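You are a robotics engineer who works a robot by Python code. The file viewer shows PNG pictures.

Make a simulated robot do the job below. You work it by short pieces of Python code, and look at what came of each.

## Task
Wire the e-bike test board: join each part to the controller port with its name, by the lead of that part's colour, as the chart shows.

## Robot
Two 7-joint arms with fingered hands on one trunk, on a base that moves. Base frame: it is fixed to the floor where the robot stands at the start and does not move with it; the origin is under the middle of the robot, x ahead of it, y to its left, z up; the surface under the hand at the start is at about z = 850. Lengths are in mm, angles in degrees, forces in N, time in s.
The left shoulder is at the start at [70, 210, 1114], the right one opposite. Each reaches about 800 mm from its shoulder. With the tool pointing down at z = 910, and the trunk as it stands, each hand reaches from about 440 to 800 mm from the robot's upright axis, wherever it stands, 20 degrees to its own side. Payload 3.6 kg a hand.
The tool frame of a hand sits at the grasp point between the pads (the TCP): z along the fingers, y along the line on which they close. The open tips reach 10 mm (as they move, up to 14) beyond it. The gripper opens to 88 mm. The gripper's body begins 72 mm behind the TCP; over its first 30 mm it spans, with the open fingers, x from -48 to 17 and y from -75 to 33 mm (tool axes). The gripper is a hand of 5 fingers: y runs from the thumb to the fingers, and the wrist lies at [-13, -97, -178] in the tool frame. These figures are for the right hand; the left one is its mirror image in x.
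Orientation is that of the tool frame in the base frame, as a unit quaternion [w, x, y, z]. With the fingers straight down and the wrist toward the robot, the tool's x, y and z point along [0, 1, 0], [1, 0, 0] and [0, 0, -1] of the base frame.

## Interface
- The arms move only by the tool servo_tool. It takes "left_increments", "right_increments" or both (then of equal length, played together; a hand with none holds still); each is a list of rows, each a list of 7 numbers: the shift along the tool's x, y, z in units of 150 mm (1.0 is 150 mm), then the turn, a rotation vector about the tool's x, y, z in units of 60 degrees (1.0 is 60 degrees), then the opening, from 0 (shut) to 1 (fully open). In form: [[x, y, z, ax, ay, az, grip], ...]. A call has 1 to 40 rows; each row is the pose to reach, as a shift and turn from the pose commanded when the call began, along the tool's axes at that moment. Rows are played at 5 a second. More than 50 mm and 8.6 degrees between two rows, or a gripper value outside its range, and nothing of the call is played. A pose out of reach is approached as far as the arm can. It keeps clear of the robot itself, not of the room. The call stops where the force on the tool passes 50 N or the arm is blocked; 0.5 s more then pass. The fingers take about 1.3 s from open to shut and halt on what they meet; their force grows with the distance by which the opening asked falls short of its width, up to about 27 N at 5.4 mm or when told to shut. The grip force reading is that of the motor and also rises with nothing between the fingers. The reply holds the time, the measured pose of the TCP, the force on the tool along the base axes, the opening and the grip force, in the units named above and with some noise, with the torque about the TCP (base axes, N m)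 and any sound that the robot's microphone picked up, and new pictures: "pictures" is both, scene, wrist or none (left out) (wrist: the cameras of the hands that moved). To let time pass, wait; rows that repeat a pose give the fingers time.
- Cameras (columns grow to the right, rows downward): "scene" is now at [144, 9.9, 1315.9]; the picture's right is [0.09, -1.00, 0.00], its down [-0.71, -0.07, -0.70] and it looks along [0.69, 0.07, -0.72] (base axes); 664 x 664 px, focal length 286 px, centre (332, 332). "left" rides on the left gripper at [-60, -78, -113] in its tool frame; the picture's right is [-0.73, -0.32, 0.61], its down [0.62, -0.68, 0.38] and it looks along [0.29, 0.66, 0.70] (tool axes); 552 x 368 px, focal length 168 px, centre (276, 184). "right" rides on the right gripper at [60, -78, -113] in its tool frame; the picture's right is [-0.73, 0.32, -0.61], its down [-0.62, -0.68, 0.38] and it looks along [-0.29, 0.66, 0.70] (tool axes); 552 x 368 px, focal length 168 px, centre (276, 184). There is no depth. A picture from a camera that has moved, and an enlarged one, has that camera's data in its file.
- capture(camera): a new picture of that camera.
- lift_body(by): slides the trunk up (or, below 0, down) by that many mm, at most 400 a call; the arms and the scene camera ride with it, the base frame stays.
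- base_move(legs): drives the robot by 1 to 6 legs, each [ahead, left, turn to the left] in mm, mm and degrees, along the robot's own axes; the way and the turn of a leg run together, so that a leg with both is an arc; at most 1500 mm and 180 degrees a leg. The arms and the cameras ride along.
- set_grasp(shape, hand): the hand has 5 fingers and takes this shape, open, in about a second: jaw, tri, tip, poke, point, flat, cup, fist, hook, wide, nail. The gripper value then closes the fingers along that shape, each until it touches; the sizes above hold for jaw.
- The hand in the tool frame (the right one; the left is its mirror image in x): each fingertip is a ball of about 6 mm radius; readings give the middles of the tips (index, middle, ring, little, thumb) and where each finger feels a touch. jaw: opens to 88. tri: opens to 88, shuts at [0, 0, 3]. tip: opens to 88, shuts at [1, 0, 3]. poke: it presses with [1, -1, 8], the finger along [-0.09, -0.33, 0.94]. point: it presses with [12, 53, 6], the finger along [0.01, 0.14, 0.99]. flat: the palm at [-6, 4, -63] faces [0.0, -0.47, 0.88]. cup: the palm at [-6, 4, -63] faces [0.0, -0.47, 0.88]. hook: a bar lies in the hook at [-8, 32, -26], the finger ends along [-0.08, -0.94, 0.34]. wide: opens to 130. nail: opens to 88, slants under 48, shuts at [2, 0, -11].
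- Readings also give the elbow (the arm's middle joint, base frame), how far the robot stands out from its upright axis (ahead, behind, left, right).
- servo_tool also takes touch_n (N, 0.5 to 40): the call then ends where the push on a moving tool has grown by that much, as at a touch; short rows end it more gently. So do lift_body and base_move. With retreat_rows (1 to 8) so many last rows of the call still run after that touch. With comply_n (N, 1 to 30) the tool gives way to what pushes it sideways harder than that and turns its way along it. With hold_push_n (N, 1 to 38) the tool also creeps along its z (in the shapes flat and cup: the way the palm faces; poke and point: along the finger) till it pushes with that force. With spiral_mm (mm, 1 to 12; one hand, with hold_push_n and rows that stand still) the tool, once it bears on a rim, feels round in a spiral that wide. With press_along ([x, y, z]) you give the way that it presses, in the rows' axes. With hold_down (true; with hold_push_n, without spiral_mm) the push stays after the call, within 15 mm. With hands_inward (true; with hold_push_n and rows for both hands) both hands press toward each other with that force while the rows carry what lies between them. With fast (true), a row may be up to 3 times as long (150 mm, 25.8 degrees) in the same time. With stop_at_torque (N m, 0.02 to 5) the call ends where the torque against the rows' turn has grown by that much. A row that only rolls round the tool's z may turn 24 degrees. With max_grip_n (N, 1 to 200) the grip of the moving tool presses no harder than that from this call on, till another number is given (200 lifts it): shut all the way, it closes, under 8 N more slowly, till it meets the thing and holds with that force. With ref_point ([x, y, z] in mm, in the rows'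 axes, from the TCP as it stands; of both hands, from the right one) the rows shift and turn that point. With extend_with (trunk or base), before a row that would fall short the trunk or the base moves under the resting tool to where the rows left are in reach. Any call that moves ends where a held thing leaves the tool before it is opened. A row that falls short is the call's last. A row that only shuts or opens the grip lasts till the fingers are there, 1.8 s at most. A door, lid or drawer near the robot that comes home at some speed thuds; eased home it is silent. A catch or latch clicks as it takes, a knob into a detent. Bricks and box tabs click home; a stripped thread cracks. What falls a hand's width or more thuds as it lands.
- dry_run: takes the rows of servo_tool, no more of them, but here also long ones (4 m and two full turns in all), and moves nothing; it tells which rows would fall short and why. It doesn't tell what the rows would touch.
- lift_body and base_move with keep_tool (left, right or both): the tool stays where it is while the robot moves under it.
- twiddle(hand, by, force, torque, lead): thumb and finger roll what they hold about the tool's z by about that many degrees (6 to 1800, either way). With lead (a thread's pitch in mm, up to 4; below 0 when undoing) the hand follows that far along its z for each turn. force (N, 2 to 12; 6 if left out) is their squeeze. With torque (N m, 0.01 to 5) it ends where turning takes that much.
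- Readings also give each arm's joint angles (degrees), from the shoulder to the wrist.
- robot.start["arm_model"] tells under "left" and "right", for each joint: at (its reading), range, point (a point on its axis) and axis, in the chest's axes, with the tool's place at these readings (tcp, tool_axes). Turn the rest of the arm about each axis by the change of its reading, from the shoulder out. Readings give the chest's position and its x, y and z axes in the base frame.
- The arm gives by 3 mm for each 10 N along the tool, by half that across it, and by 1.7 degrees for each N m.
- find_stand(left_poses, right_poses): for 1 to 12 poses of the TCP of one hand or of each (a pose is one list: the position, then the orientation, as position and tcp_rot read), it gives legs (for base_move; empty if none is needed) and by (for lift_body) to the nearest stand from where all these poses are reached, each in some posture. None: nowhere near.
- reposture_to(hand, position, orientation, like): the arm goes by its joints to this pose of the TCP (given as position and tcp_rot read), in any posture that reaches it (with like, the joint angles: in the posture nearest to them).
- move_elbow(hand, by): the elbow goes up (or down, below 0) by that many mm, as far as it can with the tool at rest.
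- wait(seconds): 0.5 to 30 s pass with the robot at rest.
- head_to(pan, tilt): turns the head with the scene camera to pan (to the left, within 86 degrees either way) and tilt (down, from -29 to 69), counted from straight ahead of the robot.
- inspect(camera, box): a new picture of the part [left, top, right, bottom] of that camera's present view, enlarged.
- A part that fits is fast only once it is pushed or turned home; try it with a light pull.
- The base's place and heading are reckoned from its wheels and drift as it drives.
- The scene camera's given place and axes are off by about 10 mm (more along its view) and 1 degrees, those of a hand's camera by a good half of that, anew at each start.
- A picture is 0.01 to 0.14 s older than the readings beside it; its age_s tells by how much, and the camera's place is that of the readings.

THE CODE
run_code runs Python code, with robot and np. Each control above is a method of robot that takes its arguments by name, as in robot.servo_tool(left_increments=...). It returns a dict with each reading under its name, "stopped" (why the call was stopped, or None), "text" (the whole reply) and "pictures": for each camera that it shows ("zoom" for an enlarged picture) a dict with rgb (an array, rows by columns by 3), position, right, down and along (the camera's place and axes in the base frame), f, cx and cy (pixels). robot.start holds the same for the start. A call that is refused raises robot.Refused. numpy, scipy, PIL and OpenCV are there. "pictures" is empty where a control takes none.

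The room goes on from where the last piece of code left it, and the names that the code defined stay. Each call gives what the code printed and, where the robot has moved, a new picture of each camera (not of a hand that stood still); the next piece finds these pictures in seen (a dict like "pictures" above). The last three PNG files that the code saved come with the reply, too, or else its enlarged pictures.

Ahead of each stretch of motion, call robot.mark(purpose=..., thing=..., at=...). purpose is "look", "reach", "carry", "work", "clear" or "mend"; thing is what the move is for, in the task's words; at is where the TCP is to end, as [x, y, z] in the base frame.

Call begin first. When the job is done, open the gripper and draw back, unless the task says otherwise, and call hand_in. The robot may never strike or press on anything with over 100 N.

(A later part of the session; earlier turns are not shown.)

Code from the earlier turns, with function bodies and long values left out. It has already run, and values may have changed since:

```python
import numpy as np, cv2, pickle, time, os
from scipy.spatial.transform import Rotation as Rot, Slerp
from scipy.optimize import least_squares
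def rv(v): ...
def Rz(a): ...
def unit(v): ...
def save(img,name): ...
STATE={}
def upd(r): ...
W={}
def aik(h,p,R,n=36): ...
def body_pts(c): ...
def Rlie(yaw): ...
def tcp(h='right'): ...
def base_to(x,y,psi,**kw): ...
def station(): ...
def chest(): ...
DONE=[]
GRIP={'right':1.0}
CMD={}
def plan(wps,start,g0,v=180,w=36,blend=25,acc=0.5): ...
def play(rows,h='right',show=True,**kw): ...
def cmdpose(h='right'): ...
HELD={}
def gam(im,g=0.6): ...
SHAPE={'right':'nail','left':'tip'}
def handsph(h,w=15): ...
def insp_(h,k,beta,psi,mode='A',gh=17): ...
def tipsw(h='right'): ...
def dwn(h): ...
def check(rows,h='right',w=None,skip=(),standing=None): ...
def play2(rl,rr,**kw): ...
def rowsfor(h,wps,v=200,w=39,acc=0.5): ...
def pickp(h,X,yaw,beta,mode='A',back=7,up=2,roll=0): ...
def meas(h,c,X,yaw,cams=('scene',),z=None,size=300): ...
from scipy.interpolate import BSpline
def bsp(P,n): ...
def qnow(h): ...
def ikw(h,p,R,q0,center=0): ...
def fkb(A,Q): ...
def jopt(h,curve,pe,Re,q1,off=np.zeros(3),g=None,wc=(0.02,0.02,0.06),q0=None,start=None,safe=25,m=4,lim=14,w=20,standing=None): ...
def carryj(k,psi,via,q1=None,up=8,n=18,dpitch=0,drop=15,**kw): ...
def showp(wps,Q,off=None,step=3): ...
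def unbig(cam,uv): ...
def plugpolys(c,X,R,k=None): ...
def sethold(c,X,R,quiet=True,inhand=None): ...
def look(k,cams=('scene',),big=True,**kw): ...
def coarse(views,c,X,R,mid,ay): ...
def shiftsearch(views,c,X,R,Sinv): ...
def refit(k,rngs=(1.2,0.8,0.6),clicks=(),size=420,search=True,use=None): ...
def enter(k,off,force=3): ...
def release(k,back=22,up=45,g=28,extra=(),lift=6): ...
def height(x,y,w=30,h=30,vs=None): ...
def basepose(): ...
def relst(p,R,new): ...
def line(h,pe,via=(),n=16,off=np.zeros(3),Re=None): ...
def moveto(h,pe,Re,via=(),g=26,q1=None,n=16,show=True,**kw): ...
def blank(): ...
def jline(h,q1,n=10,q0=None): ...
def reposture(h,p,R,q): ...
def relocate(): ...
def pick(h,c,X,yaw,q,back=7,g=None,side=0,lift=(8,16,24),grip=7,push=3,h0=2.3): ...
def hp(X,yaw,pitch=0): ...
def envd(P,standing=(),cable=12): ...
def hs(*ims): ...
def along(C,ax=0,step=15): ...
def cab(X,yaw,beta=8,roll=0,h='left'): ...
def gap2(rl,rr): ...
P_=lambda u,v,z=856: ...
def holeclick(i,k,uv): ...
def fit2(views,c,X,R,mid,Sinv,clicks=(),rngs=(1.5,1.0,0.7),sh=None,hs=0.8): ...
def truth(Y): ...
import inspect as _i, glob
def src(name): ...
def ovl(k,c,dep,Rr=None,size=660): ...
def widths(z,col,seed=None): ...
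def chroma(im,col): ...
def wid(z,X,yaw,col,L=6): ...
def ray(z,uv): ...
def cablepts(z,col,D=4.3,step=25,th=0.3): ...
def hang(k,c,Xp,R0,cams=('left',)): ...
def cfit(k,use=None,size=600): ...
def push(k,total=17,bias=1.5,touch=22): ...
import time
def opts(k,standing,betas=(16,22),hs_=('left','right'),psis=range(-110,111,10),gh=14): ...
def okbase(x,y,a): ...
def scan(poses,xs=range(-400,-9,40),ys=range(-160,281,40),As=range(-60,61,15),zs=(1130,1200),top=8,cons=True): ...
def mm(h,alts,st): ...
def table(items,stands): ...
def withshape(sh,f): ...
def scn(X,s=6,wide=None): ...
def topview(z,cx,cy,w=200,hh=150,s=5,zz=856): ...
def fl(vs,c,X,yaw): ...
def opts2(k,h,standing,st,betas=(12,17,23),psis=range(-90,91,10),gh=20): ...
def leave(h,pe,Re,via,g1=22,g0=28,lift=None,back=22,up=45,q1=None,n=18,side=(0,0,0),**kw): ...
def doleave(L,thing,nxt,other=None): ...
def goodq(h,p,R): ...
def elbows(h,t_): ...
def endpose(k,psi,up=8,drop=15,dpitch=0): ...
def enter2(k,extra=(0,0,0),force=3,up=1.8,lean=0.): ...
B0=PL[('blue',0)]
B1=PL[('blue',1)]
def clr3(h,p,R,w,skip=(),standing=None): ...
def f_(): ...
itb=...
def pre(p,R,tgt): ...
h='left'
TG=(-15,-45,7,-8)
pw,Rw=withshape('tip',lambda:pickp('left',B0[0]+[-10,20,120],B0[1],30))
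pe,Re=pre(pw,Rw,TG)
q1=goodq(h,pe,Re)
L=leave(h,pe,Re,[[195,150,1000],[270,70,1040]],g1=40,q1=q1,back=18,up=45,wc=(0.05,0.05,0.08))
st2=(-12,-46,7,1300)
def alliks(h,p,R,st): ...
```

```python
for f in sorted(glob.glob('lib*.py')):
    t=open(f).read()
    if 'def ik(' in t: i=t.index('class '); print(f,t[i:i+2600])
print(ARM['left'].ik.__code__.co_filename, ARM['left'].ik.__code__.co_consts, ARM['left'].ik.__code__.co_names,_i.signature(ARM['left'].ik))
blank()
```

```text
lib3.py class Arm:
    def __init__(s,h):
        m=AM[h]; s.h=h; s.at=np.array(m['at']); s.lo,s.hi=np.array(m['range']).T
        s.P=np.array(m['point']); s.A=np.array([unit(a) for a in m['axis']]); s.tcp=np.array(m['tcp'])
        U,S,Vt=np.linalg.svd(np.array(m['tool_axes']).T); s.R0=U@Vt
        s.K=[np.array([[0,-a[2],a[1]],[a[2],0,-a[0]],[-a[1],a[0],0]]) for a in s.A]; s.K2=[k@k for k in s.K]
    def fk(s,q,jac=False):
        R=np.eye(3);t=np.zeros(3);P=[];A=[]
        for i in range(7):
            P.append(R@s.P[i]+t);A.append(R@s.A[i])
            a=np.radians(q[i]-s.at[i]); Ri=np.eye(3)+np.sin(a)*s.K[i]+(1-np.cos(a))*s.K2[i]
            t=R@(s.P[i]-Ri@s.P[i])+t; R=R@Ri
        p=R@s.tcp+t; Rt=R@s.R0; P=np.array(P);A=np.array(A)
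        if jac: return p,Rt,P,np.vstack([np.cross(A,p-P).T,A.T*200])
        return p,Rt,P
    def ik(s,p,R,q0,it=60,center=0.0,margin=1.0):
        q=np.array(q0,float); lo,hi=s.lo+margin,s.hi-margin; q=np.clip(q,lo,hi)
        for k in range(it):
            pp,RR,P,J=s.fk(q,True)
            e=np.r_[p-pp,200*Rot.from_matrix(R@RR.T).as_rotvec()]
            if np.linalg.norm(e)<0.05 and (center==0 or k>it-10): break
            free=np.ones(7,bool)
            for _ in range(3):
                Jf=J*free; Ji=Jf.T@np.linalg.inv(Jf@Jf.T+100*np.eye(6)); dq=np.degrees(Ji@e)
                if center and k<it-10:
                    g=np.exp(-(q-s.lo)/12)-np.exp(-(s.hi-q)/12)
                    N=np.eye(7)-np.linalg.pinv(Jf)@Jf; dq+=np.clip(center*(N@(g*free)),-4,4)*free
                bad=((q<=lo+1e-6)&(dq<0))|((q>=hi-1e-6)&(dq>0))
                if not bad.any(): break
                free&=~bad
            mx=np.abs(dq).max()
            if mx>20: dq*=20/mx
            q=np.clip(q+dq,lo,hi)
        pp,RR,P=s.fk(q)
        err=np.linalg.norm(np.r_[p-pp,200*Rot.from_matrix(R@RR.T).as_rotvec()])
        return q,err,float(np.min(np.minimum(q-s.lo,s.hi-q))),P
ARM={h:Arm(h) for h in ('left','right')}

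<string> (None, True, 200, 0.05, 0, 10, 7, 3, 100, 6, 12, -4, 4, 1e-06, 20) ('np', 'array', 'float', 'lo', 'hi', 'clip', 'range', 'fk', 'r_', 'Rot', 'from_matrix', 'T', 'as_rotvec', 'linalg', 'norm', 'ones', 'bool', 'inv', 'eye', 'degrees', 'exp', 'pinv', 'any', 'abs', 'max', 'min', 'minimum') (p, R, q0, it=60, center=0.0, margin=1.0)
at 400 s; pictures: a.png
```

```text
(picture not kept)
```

```python
open('lib26.py','w').write('''
def fkj(A,Q):
    n=len(Q); R=np.tile(np.eye(3),(n,1,1)); t=np.zeros((n,3)); P=[]; Ax=[]
    for i in range(7):
        P.append(R@A.P[i]+t); Ax.append(R@A.A[i]); a=np.radians(Q[:,i]-A.at[i])[:,None,None]; Ri=np.eye(3)+np.sin(a)*A.K[i]+(1-np.cos(a))*A.K2[i]
        t=np.einsum('nij,nj->ni',R,A.P[i]-Ri@A.P[i])+t; R=R@Ri
    p=R@A.tcp+t; P=np.stack(P,1); Ax=np.stack(Ax,1)
    return np.concatenate([np.cross(Ax,p[:,None]-P),Ax*200],2).transpose(0,2,1)
def jopt2(h,curve,pe,Re,q1,off=np.zeros(3),g=None,wc=(0.03,0.03,0.07),q0=None,start=None,safe=25,m=5,lim=16,w=20,standing=None,wn=1.0,ez=1015):
    """as jopt, but the joint path is one that least-motion tracking follows; the end posture is free"""
    A=ARM[h]; pc,Rc=chest(); p0,R0=tcp(h) if start is None else start; q0=ikw(h,p0,R0,qnow(h) if q0 is None else q0)[0]; q1=ikw(h,pe,Re,q1)[0]; n=len(curve)-1
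    u=np.linspace(0,1,n+1); kn=np.r_[[0]*3,np.linspace(0,1,m),[1]*3]; B=BSpline.design_matrix(u,kn,3).toarray(); gre=np.array([kn[i+1:i+4].mean() for i in range(m+2)])
    C0=q0+(q1-q0)*gre[:,None]; S=handsph(h,w); S=S[np.r_[0:len(S)-7:3,len(S)-7:len(S)]]; sd=DONE if standing is None else standing
    def dist(p,R):
        P=(p[:,None]+np.einsum('nij,kj->nki',R,S[:,:3])).reshape(-1,3); return (np.min(list(envd(P,sd).values()),0).reshape(len(p),-1)-S[:,3]).min(1)
    d0,d1=dist(np.array([p0,pe]),np.array([R0,Re])); need=np.minimum(safe,np.minimum(d0+u*150,d1+(1-u)*150))
    m0=np.minimum(q0-A.lo,A.hi-q0); m1=np.minimum(q1-A.lo,A.hi-q1); L=np.minimum(lim,np.minimum(m0+u[:,None]*60,m1+(1-u[:,None])*60))
    def ev(x):
        C=C0.copy(); C[1:]+=x.reshape(m+1,7); Q=B@C; p,R,P=fkb(A,Q); return Q,p@Rc.T+pc,Rc@R,P[:,3]@Rc.T+pc
    def res(x,wn):
        Q,p,R,E=ev(x); X=p+R@off; dR=Rot.from_matrix(R[1:]@R[:-1].transpose(0,2,1)).as_rotvec(degrees=True); dQ=np.diff(Q,axis=0)
        J=fkj(A,(Q[1:]+Q[:-1])/2); Jt=J.transpose(0,2,1); nl=dQ-(Jt@np.linalg.solve(J@Jt+100*np.eye(6),J@dQ[...,None]))[...,0]
        return np.r_[((X-curve)*wc).ravel(),(dQ*[1,1,1,1,.6,.6,.6]*0.05).ravel(),(np.diff(Q,2,axis=0)*0.2).ravel(),dR.ravel()*0.2,np.maximum(0,L-np.minimum(Q-A.lo,A.hi-Q)).ravel()*0.6,np.maximum(0,need-dist(p,R))*0.3,
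                     (p[-1]-pe)*3,Rot.from_matrix(R[-1]@Re.T).as_rotvec(degrees=True)*6,nl.ravel()*wn,np.maximum(0,ez-E[:,2])*0.1]
    x=np.zeros((m+1)*7)
    for k in (0.25*wn,wn): x=least_squares(res,x,args=(k,),max_nfev=20,x_scale=10).x
    Q,p,R,E=ev(x); p=p+(1-u)[:,None]*(p0-p[0])+u[:,None]*(pe-p[-1]); R[-1]=Re
    return [(p[i],R[i],g[i-1] if isinstance(g,(list,tuple,np.ndarray)) else g) for i in range(1,n+1)],Q[1:]
def trk(rows,h,q0=None,show=True):
    A=ARM[h]; pc,Rc=chest(); q=qnow(h) if q0 is None else np.array(q0,float); o=[]
    for p,R,g in rows:
        q,e,m,P=A.ik(Rc.T@(p-pc),Rc.T@R,q,it=16,center=2); o.append((q,e,m,Rc@P[3]+pc))
    if show: print('rows',len(rows),'err %.1f'%max(x[1] for x in o),'margins',[round(x[2]) for x in o],'end',o[-1][0].round(0).astype(int).tolist(),'min elbow z %d'%min(x[3][2] for x in o),'max step %d'%(np.abs(np.diff([x[0] for x in o],axis=0)).max() if len(o)>1 else 0))
    return o
class at_stand:
    def __init__(s,st): s.st=st
    def __enter__(s):
        global chest
        s.old=chest; pc,Rc=chest(); a=station()[2]; st=s.st; chest=lambda:(np.array([st[0],st[1],st[3]],float),Rz(st[2]-a)@Rc)
    def __exit__(s,*a):
        global chest
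        chest=s.old
''')
exec(open('lib26.py').read())
jopt1=jopt; jopt=jopt2
t0=time.time()
L=leave(h,pe,Re,[[195,150,1000],[270,70,1040]],g1=40,q1=q1,back=18,up=45,wc=(0.05,0.05,0.08)); gap2(L['rows'],[(*cmdpose('right'),0.2)]); print(time.time()-t0)
blank()
```

```text
[203. 141. 980.] z [ 0.9 -0.4 -0.3] [-16, 68, -80, 128, -123, -59, 69]
   [ 237.  101. 1003.] z [ 0.8 -0.6 -0.3] [-3, 69, -80, 128, -129, -52, 97]
   [ 280.   50. 1005.] z [ 0.5 -0.7 -0.4] [13, 67, -79, 128, -126, -34, 124]
   [ 319.   -0. 1007.] z [ 0.2 -0.6 -0.7] [34, 61, -79, 128, -115, -1, 147]
   [348. -40. 999.] z [-0.1 -0.3 -0.9] [54, 46, -81, 115, -93, 34, 155]
   [381. -85. 987.] z [-0.5  0.1 -0.9] [64, 20, -82, 76, -68, 68, 146]
rows 24 clear [(5.4, 'p_green', 30, 0), (24.4, 'lamp', 69, 6), (69.3, 'c_yellow', 17, 13)] | dry: every row is in reach 
track: max err 0.0 min margin 13 end q [ 64.  20. -82.  76. -68.  68. 146.] max step 11.0
[22, 19, 16, 15, 15, 16, 16, 16, 15, 15, 15, 15, 15, 15, 15, 17, 19, 18, 18, 18, 20, 21, 15, 13]
hands gap 128
11.171205282211304
at 400 s; pictures: scene, a.png
```

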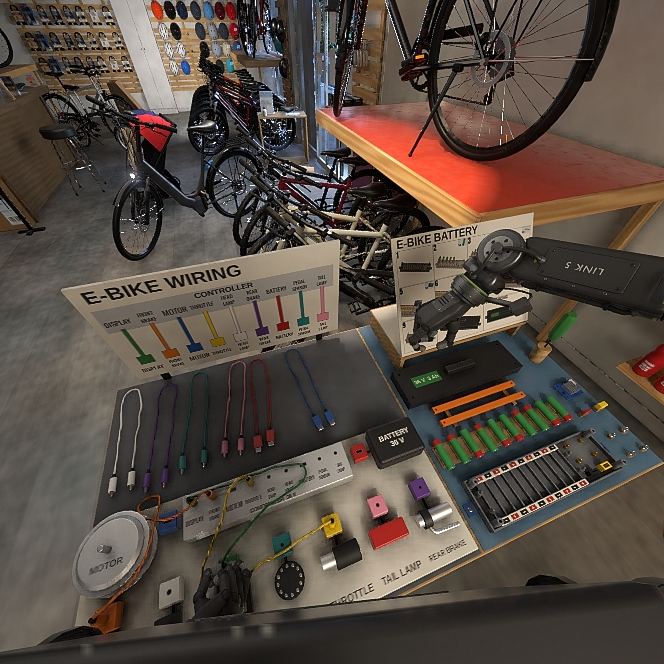

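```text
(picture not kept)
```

```python
def post(p,R,tgt):
    b=basepose(); Q=Rz(tgt[2]-b[2]); return Q@(np.array(p,float)-[b[0],b[1],0])+[tgt[0],tgt[1],tgt[3]],Q@R
def simmove(h,start,q0,pe,Re,via,q1,n=16,show=True,**kw):
    wps,Q=jopt2(h,bsp([start[0]]+[np.array(v,float) for v in via]+[pe],n),pe,Re,np.array(q1,float),g=0,q0=np.array(q0,float),start=start,**kw)
    if show: showp(wps,Q,np.zeros(3),4)
    rows=plan(wps,start,0,180,39); return trk(rows,h,q0)[-1][0]
def f_():
  with at_stand(st2):
    s=post(pe,Re,TG); a_=pickp('left',*B0,34); q=simmove('left',s,[64,20,-82,76,-68,68,146],*a_,[],[68,0,-123,39,-21,61,113],n=8)
    b_=insp_('left','p_blue',34,0,gh=34); q=simmove('left',a_,q,*b_,[[420,-30,980],[380,200,1020],[306,278,1000]],[-23,83,-34,115,32,19,-54])
    s=post(*tcp('right'),TG); a_=pickp('right',*B1,34); q=simmove('right',s,qnow('right'),*a_,[a_[0]+[0,-10,100]],[72,18,-126,52,-21,65,102],n=12)
    b_=insp_('right','c_blue',34,0,gh=34); print(alliks('right',*b_,st2)[::4]); q=simmove('right',a_,q,*b_,[[420,-60,980],[380,100,1020],[315,153,1010]],[7,3,-72,103,-36,-55,-19])
withshape('tip',f_); blank()
```

```text
[419. -42. 919.] z [-0.5 -0.1 -0.9] [59, 15, -83, 65, -67, 64, 138]
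   [424. -51. 859.] z [-0.6 -0.1 -0.8] [55, 2, -84, 39, -64, 70, 124]
rows 6 err 0.0 margins [15, 16, 17, 15, 13, 12] end [56, 2, -86, 39, -62, 69, 123] min elbow z 1130 max step 11
   [417.   8. 957.] z [-0.2 -0.3 -0.9] [57, 32, -79, 85, -64, 56, 119]
   [ 385.  119. 1000.] z [ 0.2 -0.4 -0.9] [42, 60, -65, 108, -55, 46, 87]
   [ 339.  231. 1003.] z [ 0.6 -0.4 -0.7] [11, 84, -48, 114, -16, 38, 23]
   [304. 277. 920.] z [ 0.8  0.  -0.6] [-11, 85, -46, 116, 40, 20, -60]
rows 17 err 0.0 margins [13, 16, 20, 24, 28, 31, 34, 36, 34, 32, 31, 30, 29, 28, 28, 28, 28] end [-8, 86, -50, 116, 41, 20, -61] min elbow z 1132 max step 23
   [ 453. -150. 1021.] z [-0.3 -0.1 -1. ] [93, 45, -115, 89, -43, 62, 114]
   [ 436. -108.  945.] z [-0.4 -0.1 -0.9] [81, 34, -116, 76, -38, 62, 112]
   [427. -82. 859.] z [-0.6 -0.1 -0.8] [68, 21, -115, 52, -33, 67, 107]
rows 10 err 0.0 margins [14, 16, 18, 19, 19, 19, 18, 16, 15, 14] end [68, 21, -115, 52, -33, 67, 107] min elbow z 1177 max step 8
[(25, [8, 3, -73, 105, -35, -56, -20], 996), (21, [-3, -2, -63, 105, -36, -49, -32], 994), (20, [-7, -3, -60, 105, -36, -47, -37], 996), (18, [-10, -5, -57, 105, 144, 44, 139], 999), (15, [-13, -8, -55, 105, 145, 42, 134], 1003), (12, [8, 3, -73, 105, 145, 56, 160], 996), (10, [35, 5, -97, 105, -26, -71, 7], 1044), (8, [11, 4, -76, 105, 146, 59, 164], 1000), (5, [-25, -18, -44, 105, 151, 33, 111], 1032), (4, [50, 1, -111, 105, -19, -77, 23], 1093)]
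   [421. -48. 946.] z [-0.2  0.5 -0.8] [60, 45, -95, 88, -26, 43, 79]
   [392.  30. 998.] z [ 0.3  0.7 -0.6] [39, 46, -76, 111, -26, 12, 50]
   [ 346.  117. 1007.] z [ 0.7  0.5 -0.5] [26, 27, -79, 118, -42, -29, 29]
   [314. 154. 932.] z [ 0.8  0.  -0.6] [25, 6, -89, 105, -30, -66, -2]
rows 21 err 0.0 margins [15, 17, 21, 25, 30, 34, 39, 45, 44, 39, 34, 30, 27, 26, 26, 27, 30, 23, 18, 15, 14] end [26, 6, -90, 105, -30, -67, -1] min elbow z 1024 max step 12
at 400 s; pictures: a.png
```

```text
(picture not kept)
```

```python
doleave(L,'green plug in the DISPLAY socket',('reach','blue plug (left one)'))
robot.mark(purpose='reach',thing='blue lead (stand for it)',at=[float(x) for x in pw])
for h_ in ('left','right'):
    upd(robot.set_grasp(shape='tip',hand=h_)); SHAPE[h_]='tip'; GRIP[h_]=1.0
base_to(-14,-45,6); CMD.clear(); relocate(); print(station(),basepose(),tcp('left')[0],tcp('right')[0])
a=scn([280,150,900],3); save(gam(a['rgb']),'a')
```

```text
t 401.7 stop  | p [207.9 174.7 900.8] F [-0.2, -0.1, 0.6] w 29.0 g 0.1 q [-21, 64, -76, 122, -104, -56, 44]
   > left_touch: [-, [4.8, 2.7, -19.9], -, -, -]
t 407.0 stop  | p [380.6 -85.9 986.1] F [-0.3, 0.6, 0.8] w 40.5 g 0.1 q [62, 20, -79, 78, -71, 69, 148]
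base [-13.2, -46.9, 6.3] None
located [-0.25 -1.93 -0.13] n 13 res 0.06 0.69 d [ 0.07 -0.24 -0.16  0.02  0.   -0.  ]
(np.float64(-11.767865597831534), np.float64(-46.91970779855771), np.float64(6.168878670191888), np.float64(1302.4)) (np.float64(-13.670606818780358), np.float64(-48.115356512061034), np.float64(6.168878670191888)) [412.75 -38.39 986.9 ] [ 470.94 -218.32 1095.1 ]
scene tie [ 0.07  0.13 -0.23  0.01  0.01 -0.03] n 13  bad {}
at 412 s; pictures: scene, right, left, a.png
```

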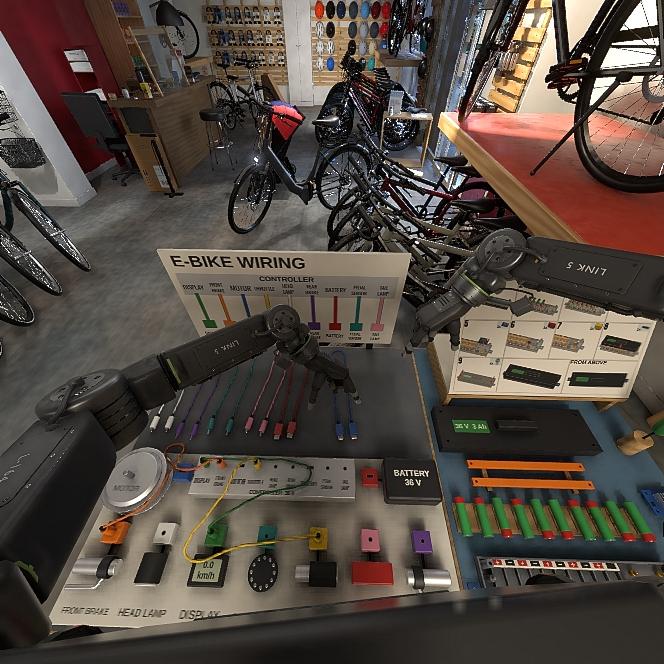

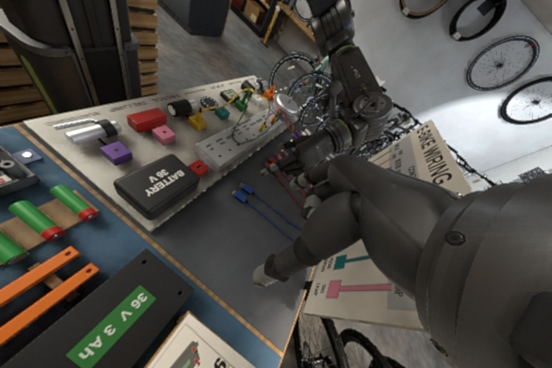

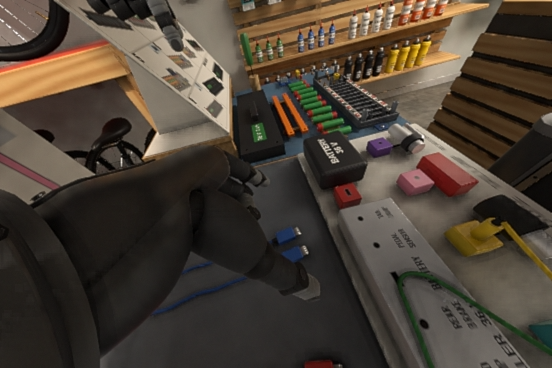

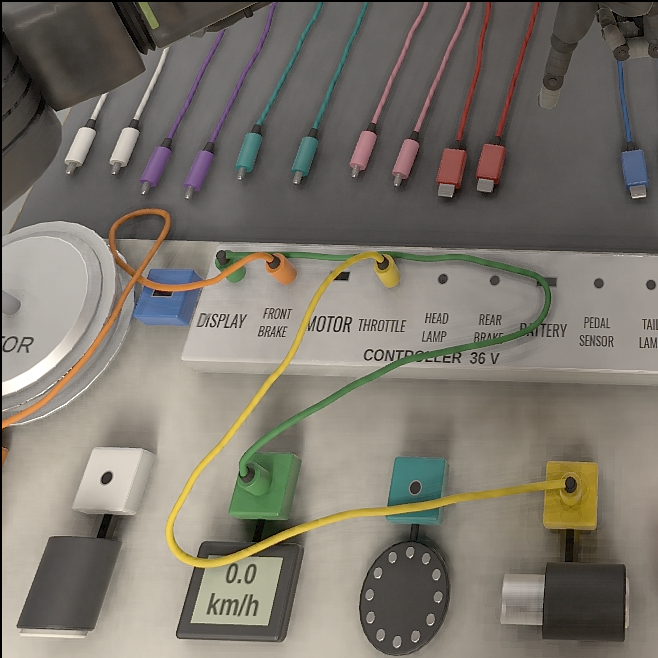

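```python
b,pn=body_pts('blue'); print(b.min(0),b.max(0),pn.min(0),pn.max(0),W['c_blue'],W['p_blue'])
HELD['h']=h='left'; a=scn([420,-70,856]); B0=fl([a],'blue',*B0); B1=fl([a],'blue',*B1); print(B0,B1)
pe,Re=pickp(h,B0[0],B0[1],33,back=8,up=16)
wps=moveto(h,pe,Re,via=[pe+[0,0,60]],g=21,q1=np.array([56,2,-86,39,-62,69,123.]),n=8)
rows=rowsfor(h,wps,v=140); check(rows,h); t_=trk(rows,h); gap2(rows,[(*cmdpose('right'),1)])
robot.mark(purpose='reach',thing='blue plug (left one)',at=[float(x) for x in pe-[0,0,14]])
play(rows,h,max_grip_n=200); print(STATE['left_fingertips'])
X,yw,q=meas(h,'blue',*B0,('scene','right'),size=550)
```

```text
[ -5.5  -9.  -14. ] [ 5.5  9.  14. ] [-2.25 -6.   14.  ] [ 2.25  6.   23.2 ] [315.47 153.44 895.83] [305.81 277.72 883.97]
scene tie [ 0.08  0.09 -0.31  0.01  0.01 -0.02] n 9  bad {}
(array([414.63, -51.9 , 854.94]), np.float64(9.423030011625958)) (array([417.14, -83.92, 854.94]), np.float64(7.0359012736200395))
   [421. -49. 930.] z [-0.5 -0.1 -0.9] [57, 17, -80, 69, -72, 64, 141]
   [425. -51. 873.] z [-0.5 -0.1 -0.8] [55, 7, -80, 47, -69, 69, 129]
rows 11 clear [(14.9, 'table', 0, 10), (86.3, 'ctrl', 13, 6)] | dry: every row is in reach 
rows 11 err 0.0 margins [13, 14, 15, 16, 17, 19, 20, 20, 18, 15, 14] end [57, 7, -87, 47, -62, 67, 127] min elbow z 1137 max step 9
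hands gap 130
t 420.5 stop  | p [423.5 -51.1 870.3] F [-0.2, -1.0, -0.1] w 19.3 g 0.0 q [54, 7, -80, 48, -70, 69, 129]
[[-0.4, 16.8, 4.5], [7.2, -2.7, -39.4], [21.7, -6.4, -46.7], [30.2, -6.2, -52.4], [-0.4, -17.0, 2.1]]
left tie [2.67 0.48 1.66 0.02 0.05 0.06] n 5  bad {}
scene tie [ 0.08  0.06 -0.35  0.01  0.01 -0.02] n 9  bad {}
right tie [ 1.37 -0.22  1.4  -0.01 -0.15  0.03] n 11  bad {}
plug [414.11 -51.93 855.39] yaw 9.7 shift [0.33 0.25 0.44] tips(up,side,fwd) [[15.0, -17.1, -9.4], [17.0, 16.7, -10.8]]
at 424 s; pictures: scene, left, a.png
```

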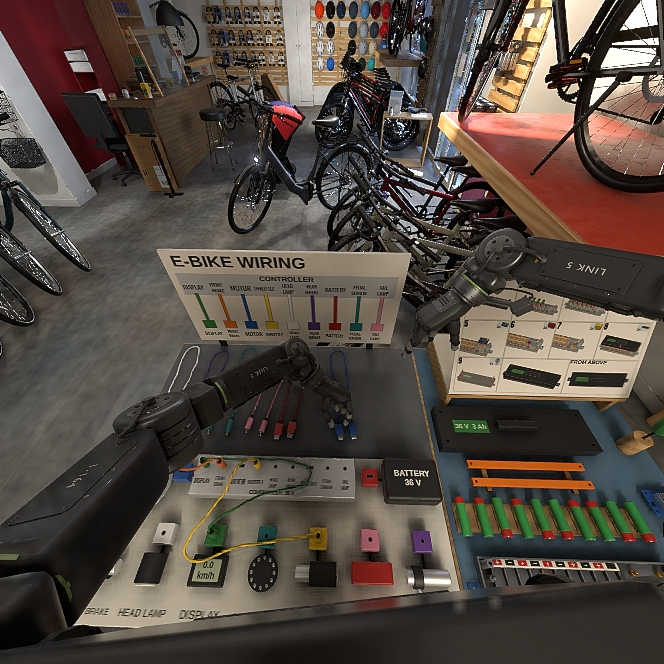

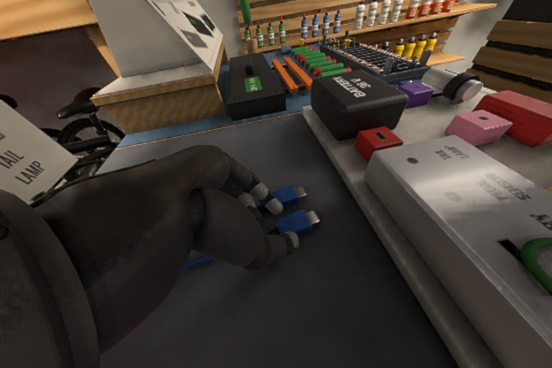

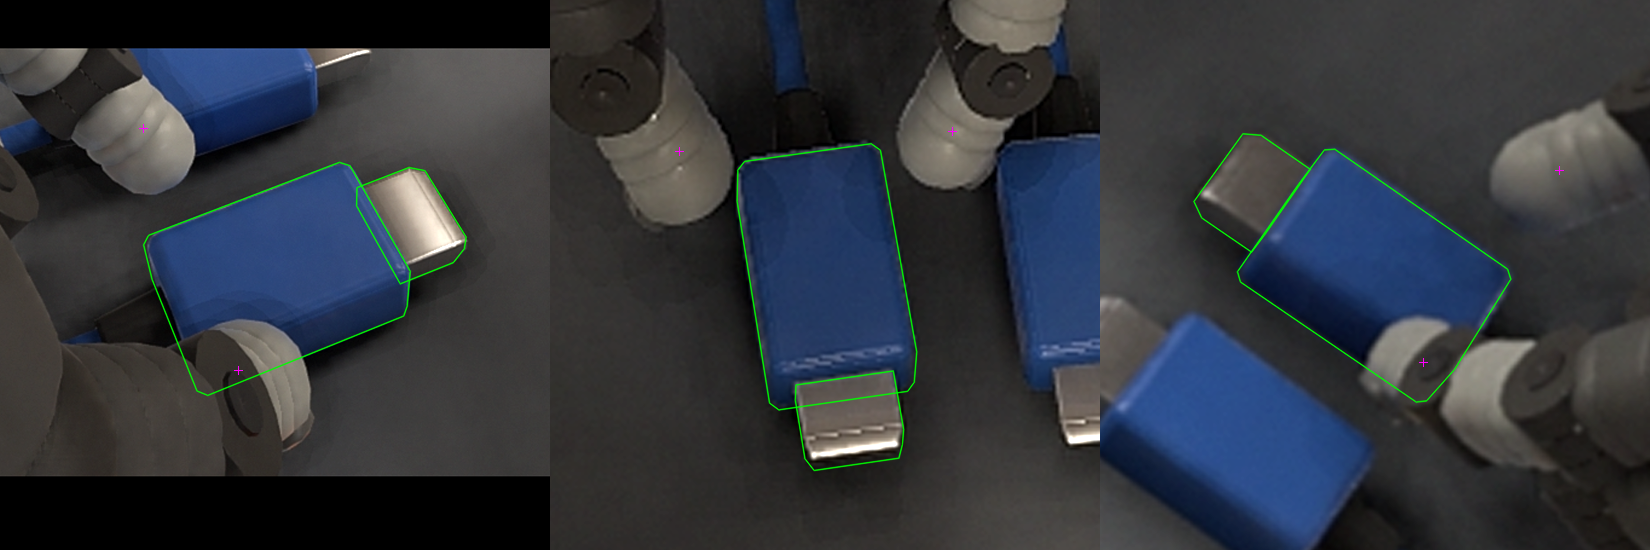

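```python
def downflat(h,X,yaw,q,back=8,gap=1.1,up=1.2,g=None):
    p,R=tcp(h); B=Rlie(yaw); m=q.mean(0); mid=tipsw(h).mean(0); d=q[0]-q[1]; sg=np.sign(d[1])
    cur=B@d; want=B@np.array([0,d[1],0.]); ax=np.cross(unit(cur),unit(want)); Q=rv(ax*0.9); R2=Q@R
    side=sg*(15+gap)-q[0,1]; lat=B@np.array([0,side,-back-m[2]]); p2=mid+Q@(p-mid)+lat; dz=m[0]-up; G=GRIP[h] if g is None else g/88
    n=max(2,int(np.ceil(dz/4))); rows=[(p2-[0,0,1],R2,G)]+[(p2-[0,0,dz*(i+1)/n],R2,G) for i in range(n)]
    print('turn',np.degrees(ax*0.9),'lat',lat); r=play(rows,h,touch_n=2.0); print('   went down %.1f of %.1f'%(p2[2]-tcp(h)[0][2],dz)); return r
r=downflat(h,X,yw,q)
X,yw,q=meas(h,'blue',X,yw,('scene','right'),size=550)
```

```text
turn [-3.01 -0.51  2.14] lat [-2.21  0.63  0.  ]
t 428.0 stop stopped in row 5 (left hand): the force on the tool changed by as much as w | p [423.  -50.3 860.5] F [0.1, -0.5, 0.6] w 19.5 g 0.0 q [52, 8, -78, 48, -68, 67, 126]
   > left_touch: [-, -, -, -, [3.8, -19.0, 9.5]]
   went down 9.8 of 14.8
left tie [2.87 1.52 1.1  0.04 0.18 0.05] n 5  bad {}
scene tie [ 0.07  0.03 -0.34  0.01  0.01 -0.02] n 9  bad {}
right tie [ 1.47 -0.19  1.38 -0.01 -0.15  0.04] n 11  bad {}
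plug [414.22 -51.71 855.45] yaw 9.6 shift [ 0.25 -0.15  0.25] tips(up,side,fwd) [[5.4, -16.3, -8.0], [5.7, 17.2, -7.5]]
at 431 s; pictures: scene, left, a.png
```

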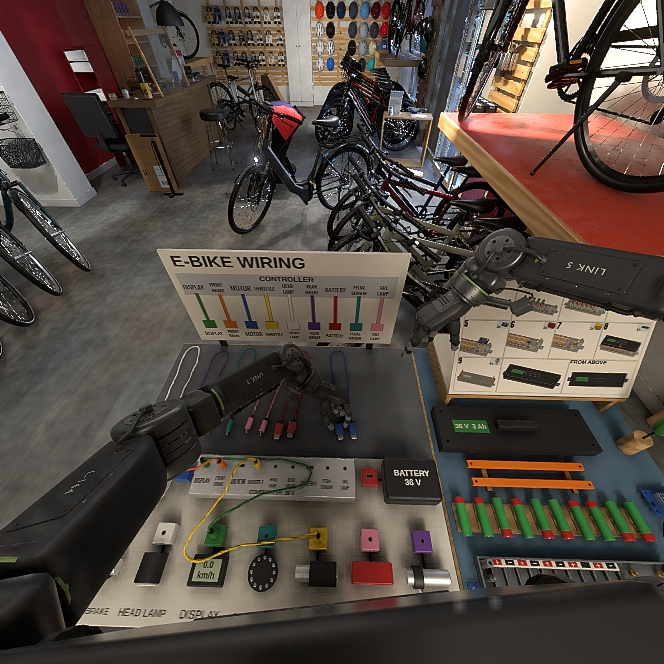

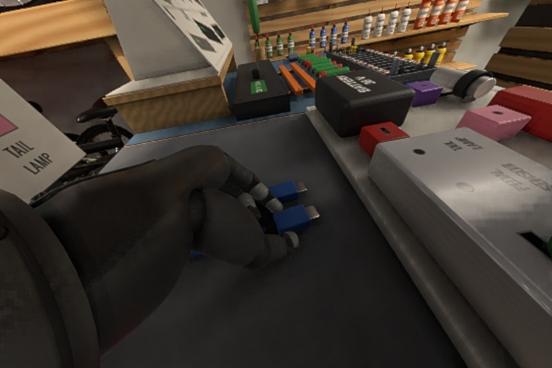

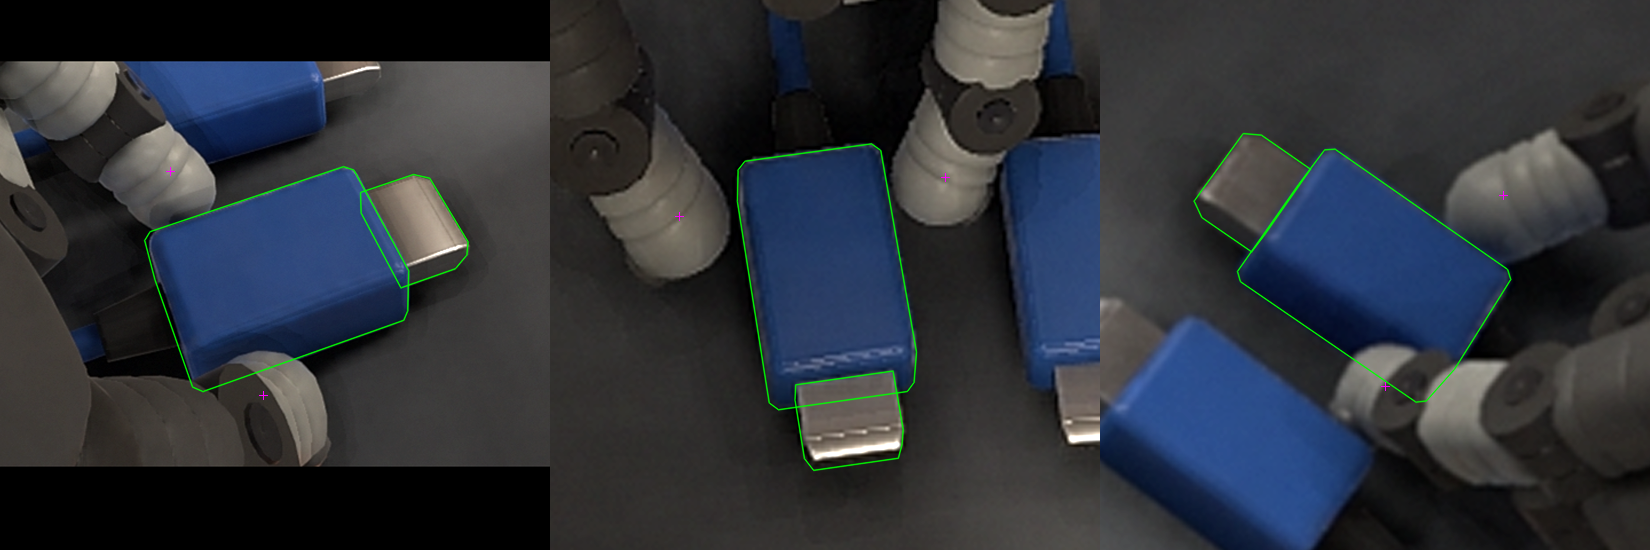

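```python
p,R=tcp(h); r=play([(p,R,GRIP[h])],h,hold_push_n=2.5,press_along=dwn(h),max_grip_n=8); p,R=tcp(h)
r=play([(p,R,0)]*2,h,hold_push_n=2.5,press_along=dwn(h),max_grip_n=8); print(r['left_fingertips'])
HELD['h']=h; HELD['h0']=3.0; p,R=tcp(h); mid=tipsw(h).mean(0); B=Rlie(yw); sethold('blue',mid-B@np.array([3.0,0,-8]),B)
r=play([(p+[0,0,d],R,0) for d in (6,14,22)],h,max_grip_n=12); print(r['left_fingertips'])
X,Rp=look(None,('scene','right'),size=550)
```

```text
t 433.5 stop  | p [423.5 -50.  863.1] F [1.3, 0.6, 1.8] w 19.2 g 0.1 q [52, 8, -78, 48, -68, 67, 126]
   > left_touch: [-, -, -, -, [4.6, -18.8, 10.8]]
t 435.5 stop  | p [423.1 -49.5 862.6] F [1.8, 0.5, 3.0] w 12.7 g 8.3 q [52, 8, -78, 48, -68, 67, 126]
   > left_touch: [[-1.3, 7.7, 3.1], -, -, -, [0.7, -12.2, 4.9]]
[[-1.0, 11.4, 3.1], [6.6, -1.7, -48.8], [20.7, -3.9, -54.2], [31.0, -4.9, -58.9], [-0.1, -14.5, 3.0]]
t 436.8 stop  | p [422.9 -50.4 883.1] F [-0.9, -0.4, -0.2] w 13.8 g 5.6 q [53, 11, -78, 54, -68, 67, 131]
   > left_touch: [[-0.9, 7.9, 2.6], -, -, -, [0.5, -10.6, 2.9]]
[[-0.1, 12.7, 3.4], [6.6, -1.7, -48.8], [20.7, -3.9, -54.2], [31.6, -3.2, -58.7], [-0.2, -15.5, 3.0]]
left tie [ 2.34  1.51  0.23 -0.02  0.01  0.09] n 7  bad {}
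scene tie [ 0.08  0.09 -0.3   0.01  0.01 -0.03] n 9  bad {}
right tie [ 1.47 -0.22  1.39 -0.01 -0.14  0.04] n 11  bad {}
pts [('l', 0, 41), ('l', 1, 29), ('s', 0, 45), ('s', 1, 6)] shift [ 0.08 -0.53 -0.58] sd tip [0.23 0.21 0.64] sd ang [0.66 1.59]
held: pitch 36.6 skew -1.8 pinch (h,side,fwd) [ 3.45  0.05 -8.59]
at 440 s; pictures: scene, left, a.png
```

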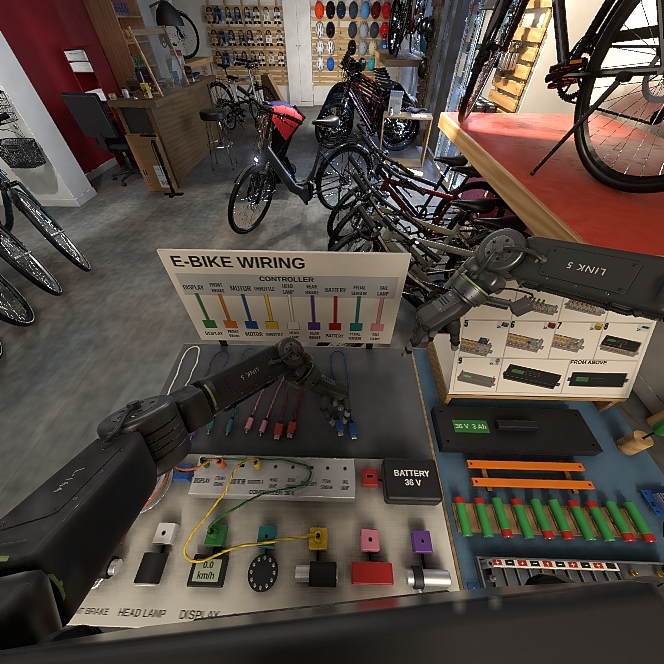

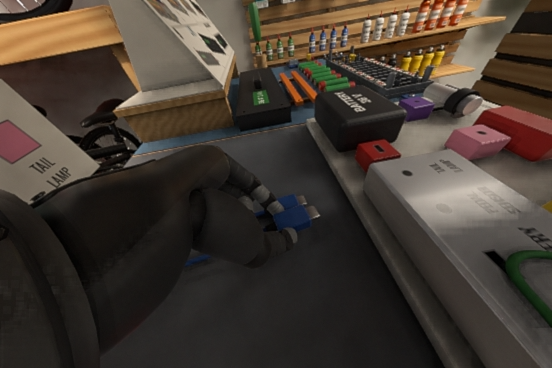

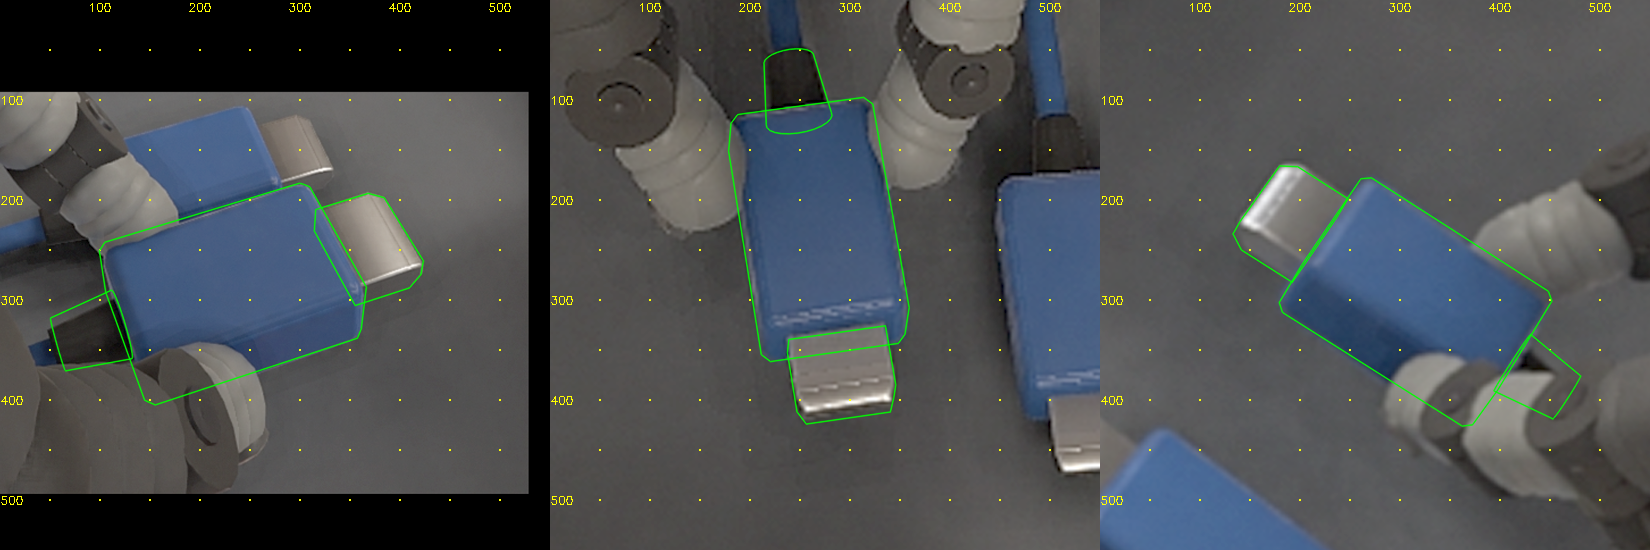

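```python
HL=dict(HELD)
pe,Re=endpose('p_blue',0,10,40); 
wps,Q=carryj('p_blue',0,[[435,-40,940],[450,70,975],[400,220,1020]],q1=np.array([-11,85,-46,116,40,20,-60.]),up=10,drop=40,wc=(0.05,0.05,0.08)); showp(wps,Q,None,2)
WB0=wps; rl=rowsfor('left',wps[:7],v=150); t_=trk(rl,'left')
h='right'; pe,Re=pickp(h,B1[0],B1[1],30,back=8,up=18)
wr=moveto(h,pe,Re,via=[pe+[5,-15,110]],g=24,q1=np.array([68,21,-115,52,-33,67,107.]),n=12)
rr=[(*cmdpose(h),1.0)]*3+rowsfor(h,wr,v=150); check(rr,h); t_=trk(rr,h); gap2(rl,rr)
blank()
```

```text
[430. -33. 920.] z [-0.4 -0.1 -0.9] [57, 18, -78, 69, -73, 63, 131]
   [436.   5. 948.] z [-0.2 -0.1 -1. ] [59, 28, -78, 82, -77, 60, 130]
   [437.  48. 968.] z [-0.  -0.1 -1. ] [59, 38, -76, 93, -79, 57, 123]
   [432.  93. 982.] z [ 0.2 -0.2 -1. ] [56, 48, -73, 101, -77, 53, 111]
   [419. 142. 993.] z [ 0.3 -0.2 -0.9] [49, 59, -67, 107, -69, 49, 92]
   [ 396.  190. 1000.] z [ 0.5 -0.3 -0.8] [38, 71, -60, 110, -54, 43, 67]
   [367. 228. 995.] z [ 0.6 -0.3 -0.7] [24, 81, -54, 112, -32, 38, 35]
   [339. 255. 978.] z [ 0.7 -0.3 -0.6] [10, 88, -54, 114, -3, 33, -4]
   [306. 278. 958.] z [ 0.8 -0.1 -0.6] [7, 95, -63, 122, 32, 22, -46]
rows 8 err 0.0 margins [15, 17, 19, 22, 24, 26, 27, 28] end [61, 43, -78, 97, -77, 53, 117] min elbow z 1128 max step 8
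   [ 452. -156. 1033.] z [-0.3 -0.1 -1. ] [95, 46, -115, 91, -44, 61, 115]
   [ 437. -109.  959.] z [-0.4 -0.1 -0.9] [84, 35, -115, 80, -40, 59, 115]
   [427. -82. 875.] z [-0.5 -0.1 -0.9] [71, 24, -114, 61, -36, 61, 110]
rows 19 clear [(16.9, 'table', 0, 18), (20.0, 'stand', 17, 0)] | dry: every row is in reach 
rows 19 err 0.0 margins [13, 13, 13, 13, 13, 14, 15, 15, 17, 18, 20, 21, 22, 22, 22, 22, 21, 20, 20] end [71, 23, -115, 61, -36, 61, 109] min elbow z 1196 max step 6
hands gap 95
at 442 s; pictures: scene, a.png
```

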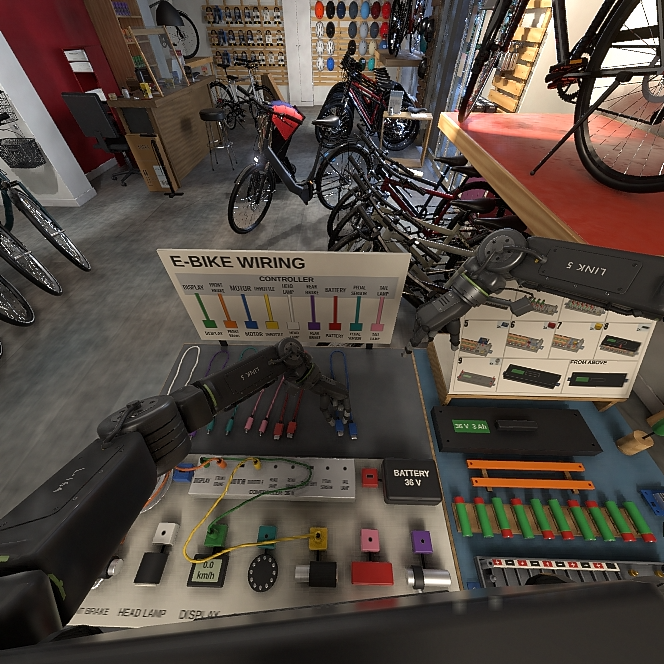

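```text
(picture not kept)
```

```python
rl=rowsfor('left',WB0[:6],v=130); gap2(rl,rr)
robot.mark(purpose='reach',thing='blue plug (right one)',at=[float(x) for x in pe-[0,0,14]])
play2(rl,rr[1:],max_grip_n=13); print(STATE['left_fingertips'],STATE['right_fingertips'])
HL=dict(HELD); HELD['h']='right'
a=scn([430,-70,856]); save(topview(a,440,-60,160,130),'b')
X,yw,q=meas(h,'blue',*B1,('scene',),size=550)
```

```text
hands gap 71
t 447.5 stop  | p [439.1  45.3 976.4] F [0.8, -1.0, -0.2] w 14.4 g 6.2 q [59, 38, -76, 94, -80, 57, 124]
   > left_touch: [[0.2, 8.0, 3.5], -, -, -, [-0.9, -9.8, 1.3]]
t 447.5 stop  | p [427.1 -81.  874.9] F [-0.6, 0.1, -0.5] w 23.8 g 0.2 q [70, 24, -113, 62, -38, 61, 110]
[[-0.1, 12.7, 3.4], [6.6, -1.7, -48.8], [21.0, -3.5, -55.2], [31.6, -3.2, -58.7], [-1.2, -14.1, 1.5]] [[-0.3, 17.4, 3.0], [-7.3, -2.5, -39.2], [-20.7, -5.5, -46.5], [-31.3, -6.3, -52.5], [0.2, -17.6, 3.3]]
scene tie [ 0.06  0.06 -0.28  0.02  0.01 -0.02] n 9  bad {}
right tie [ 1.92  0.06 -0.11  0.03 -0.1   0.03] n 11  bad {'c_red': 0.7}
scene tie [ 0.1   0.04 -0.32  0.02  0.01 -0.02] n 9  bad {}
plug [415.45 -83.36 855.37] yaw 19.1 shift [0.88 0.04 0.32] tips(up,side,fwd) [[16.8, 15.4, -16.2], [16.8, -18.7, -8.3]]
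at 447 s; pictures: scene, right, left, b.png, a.png
```

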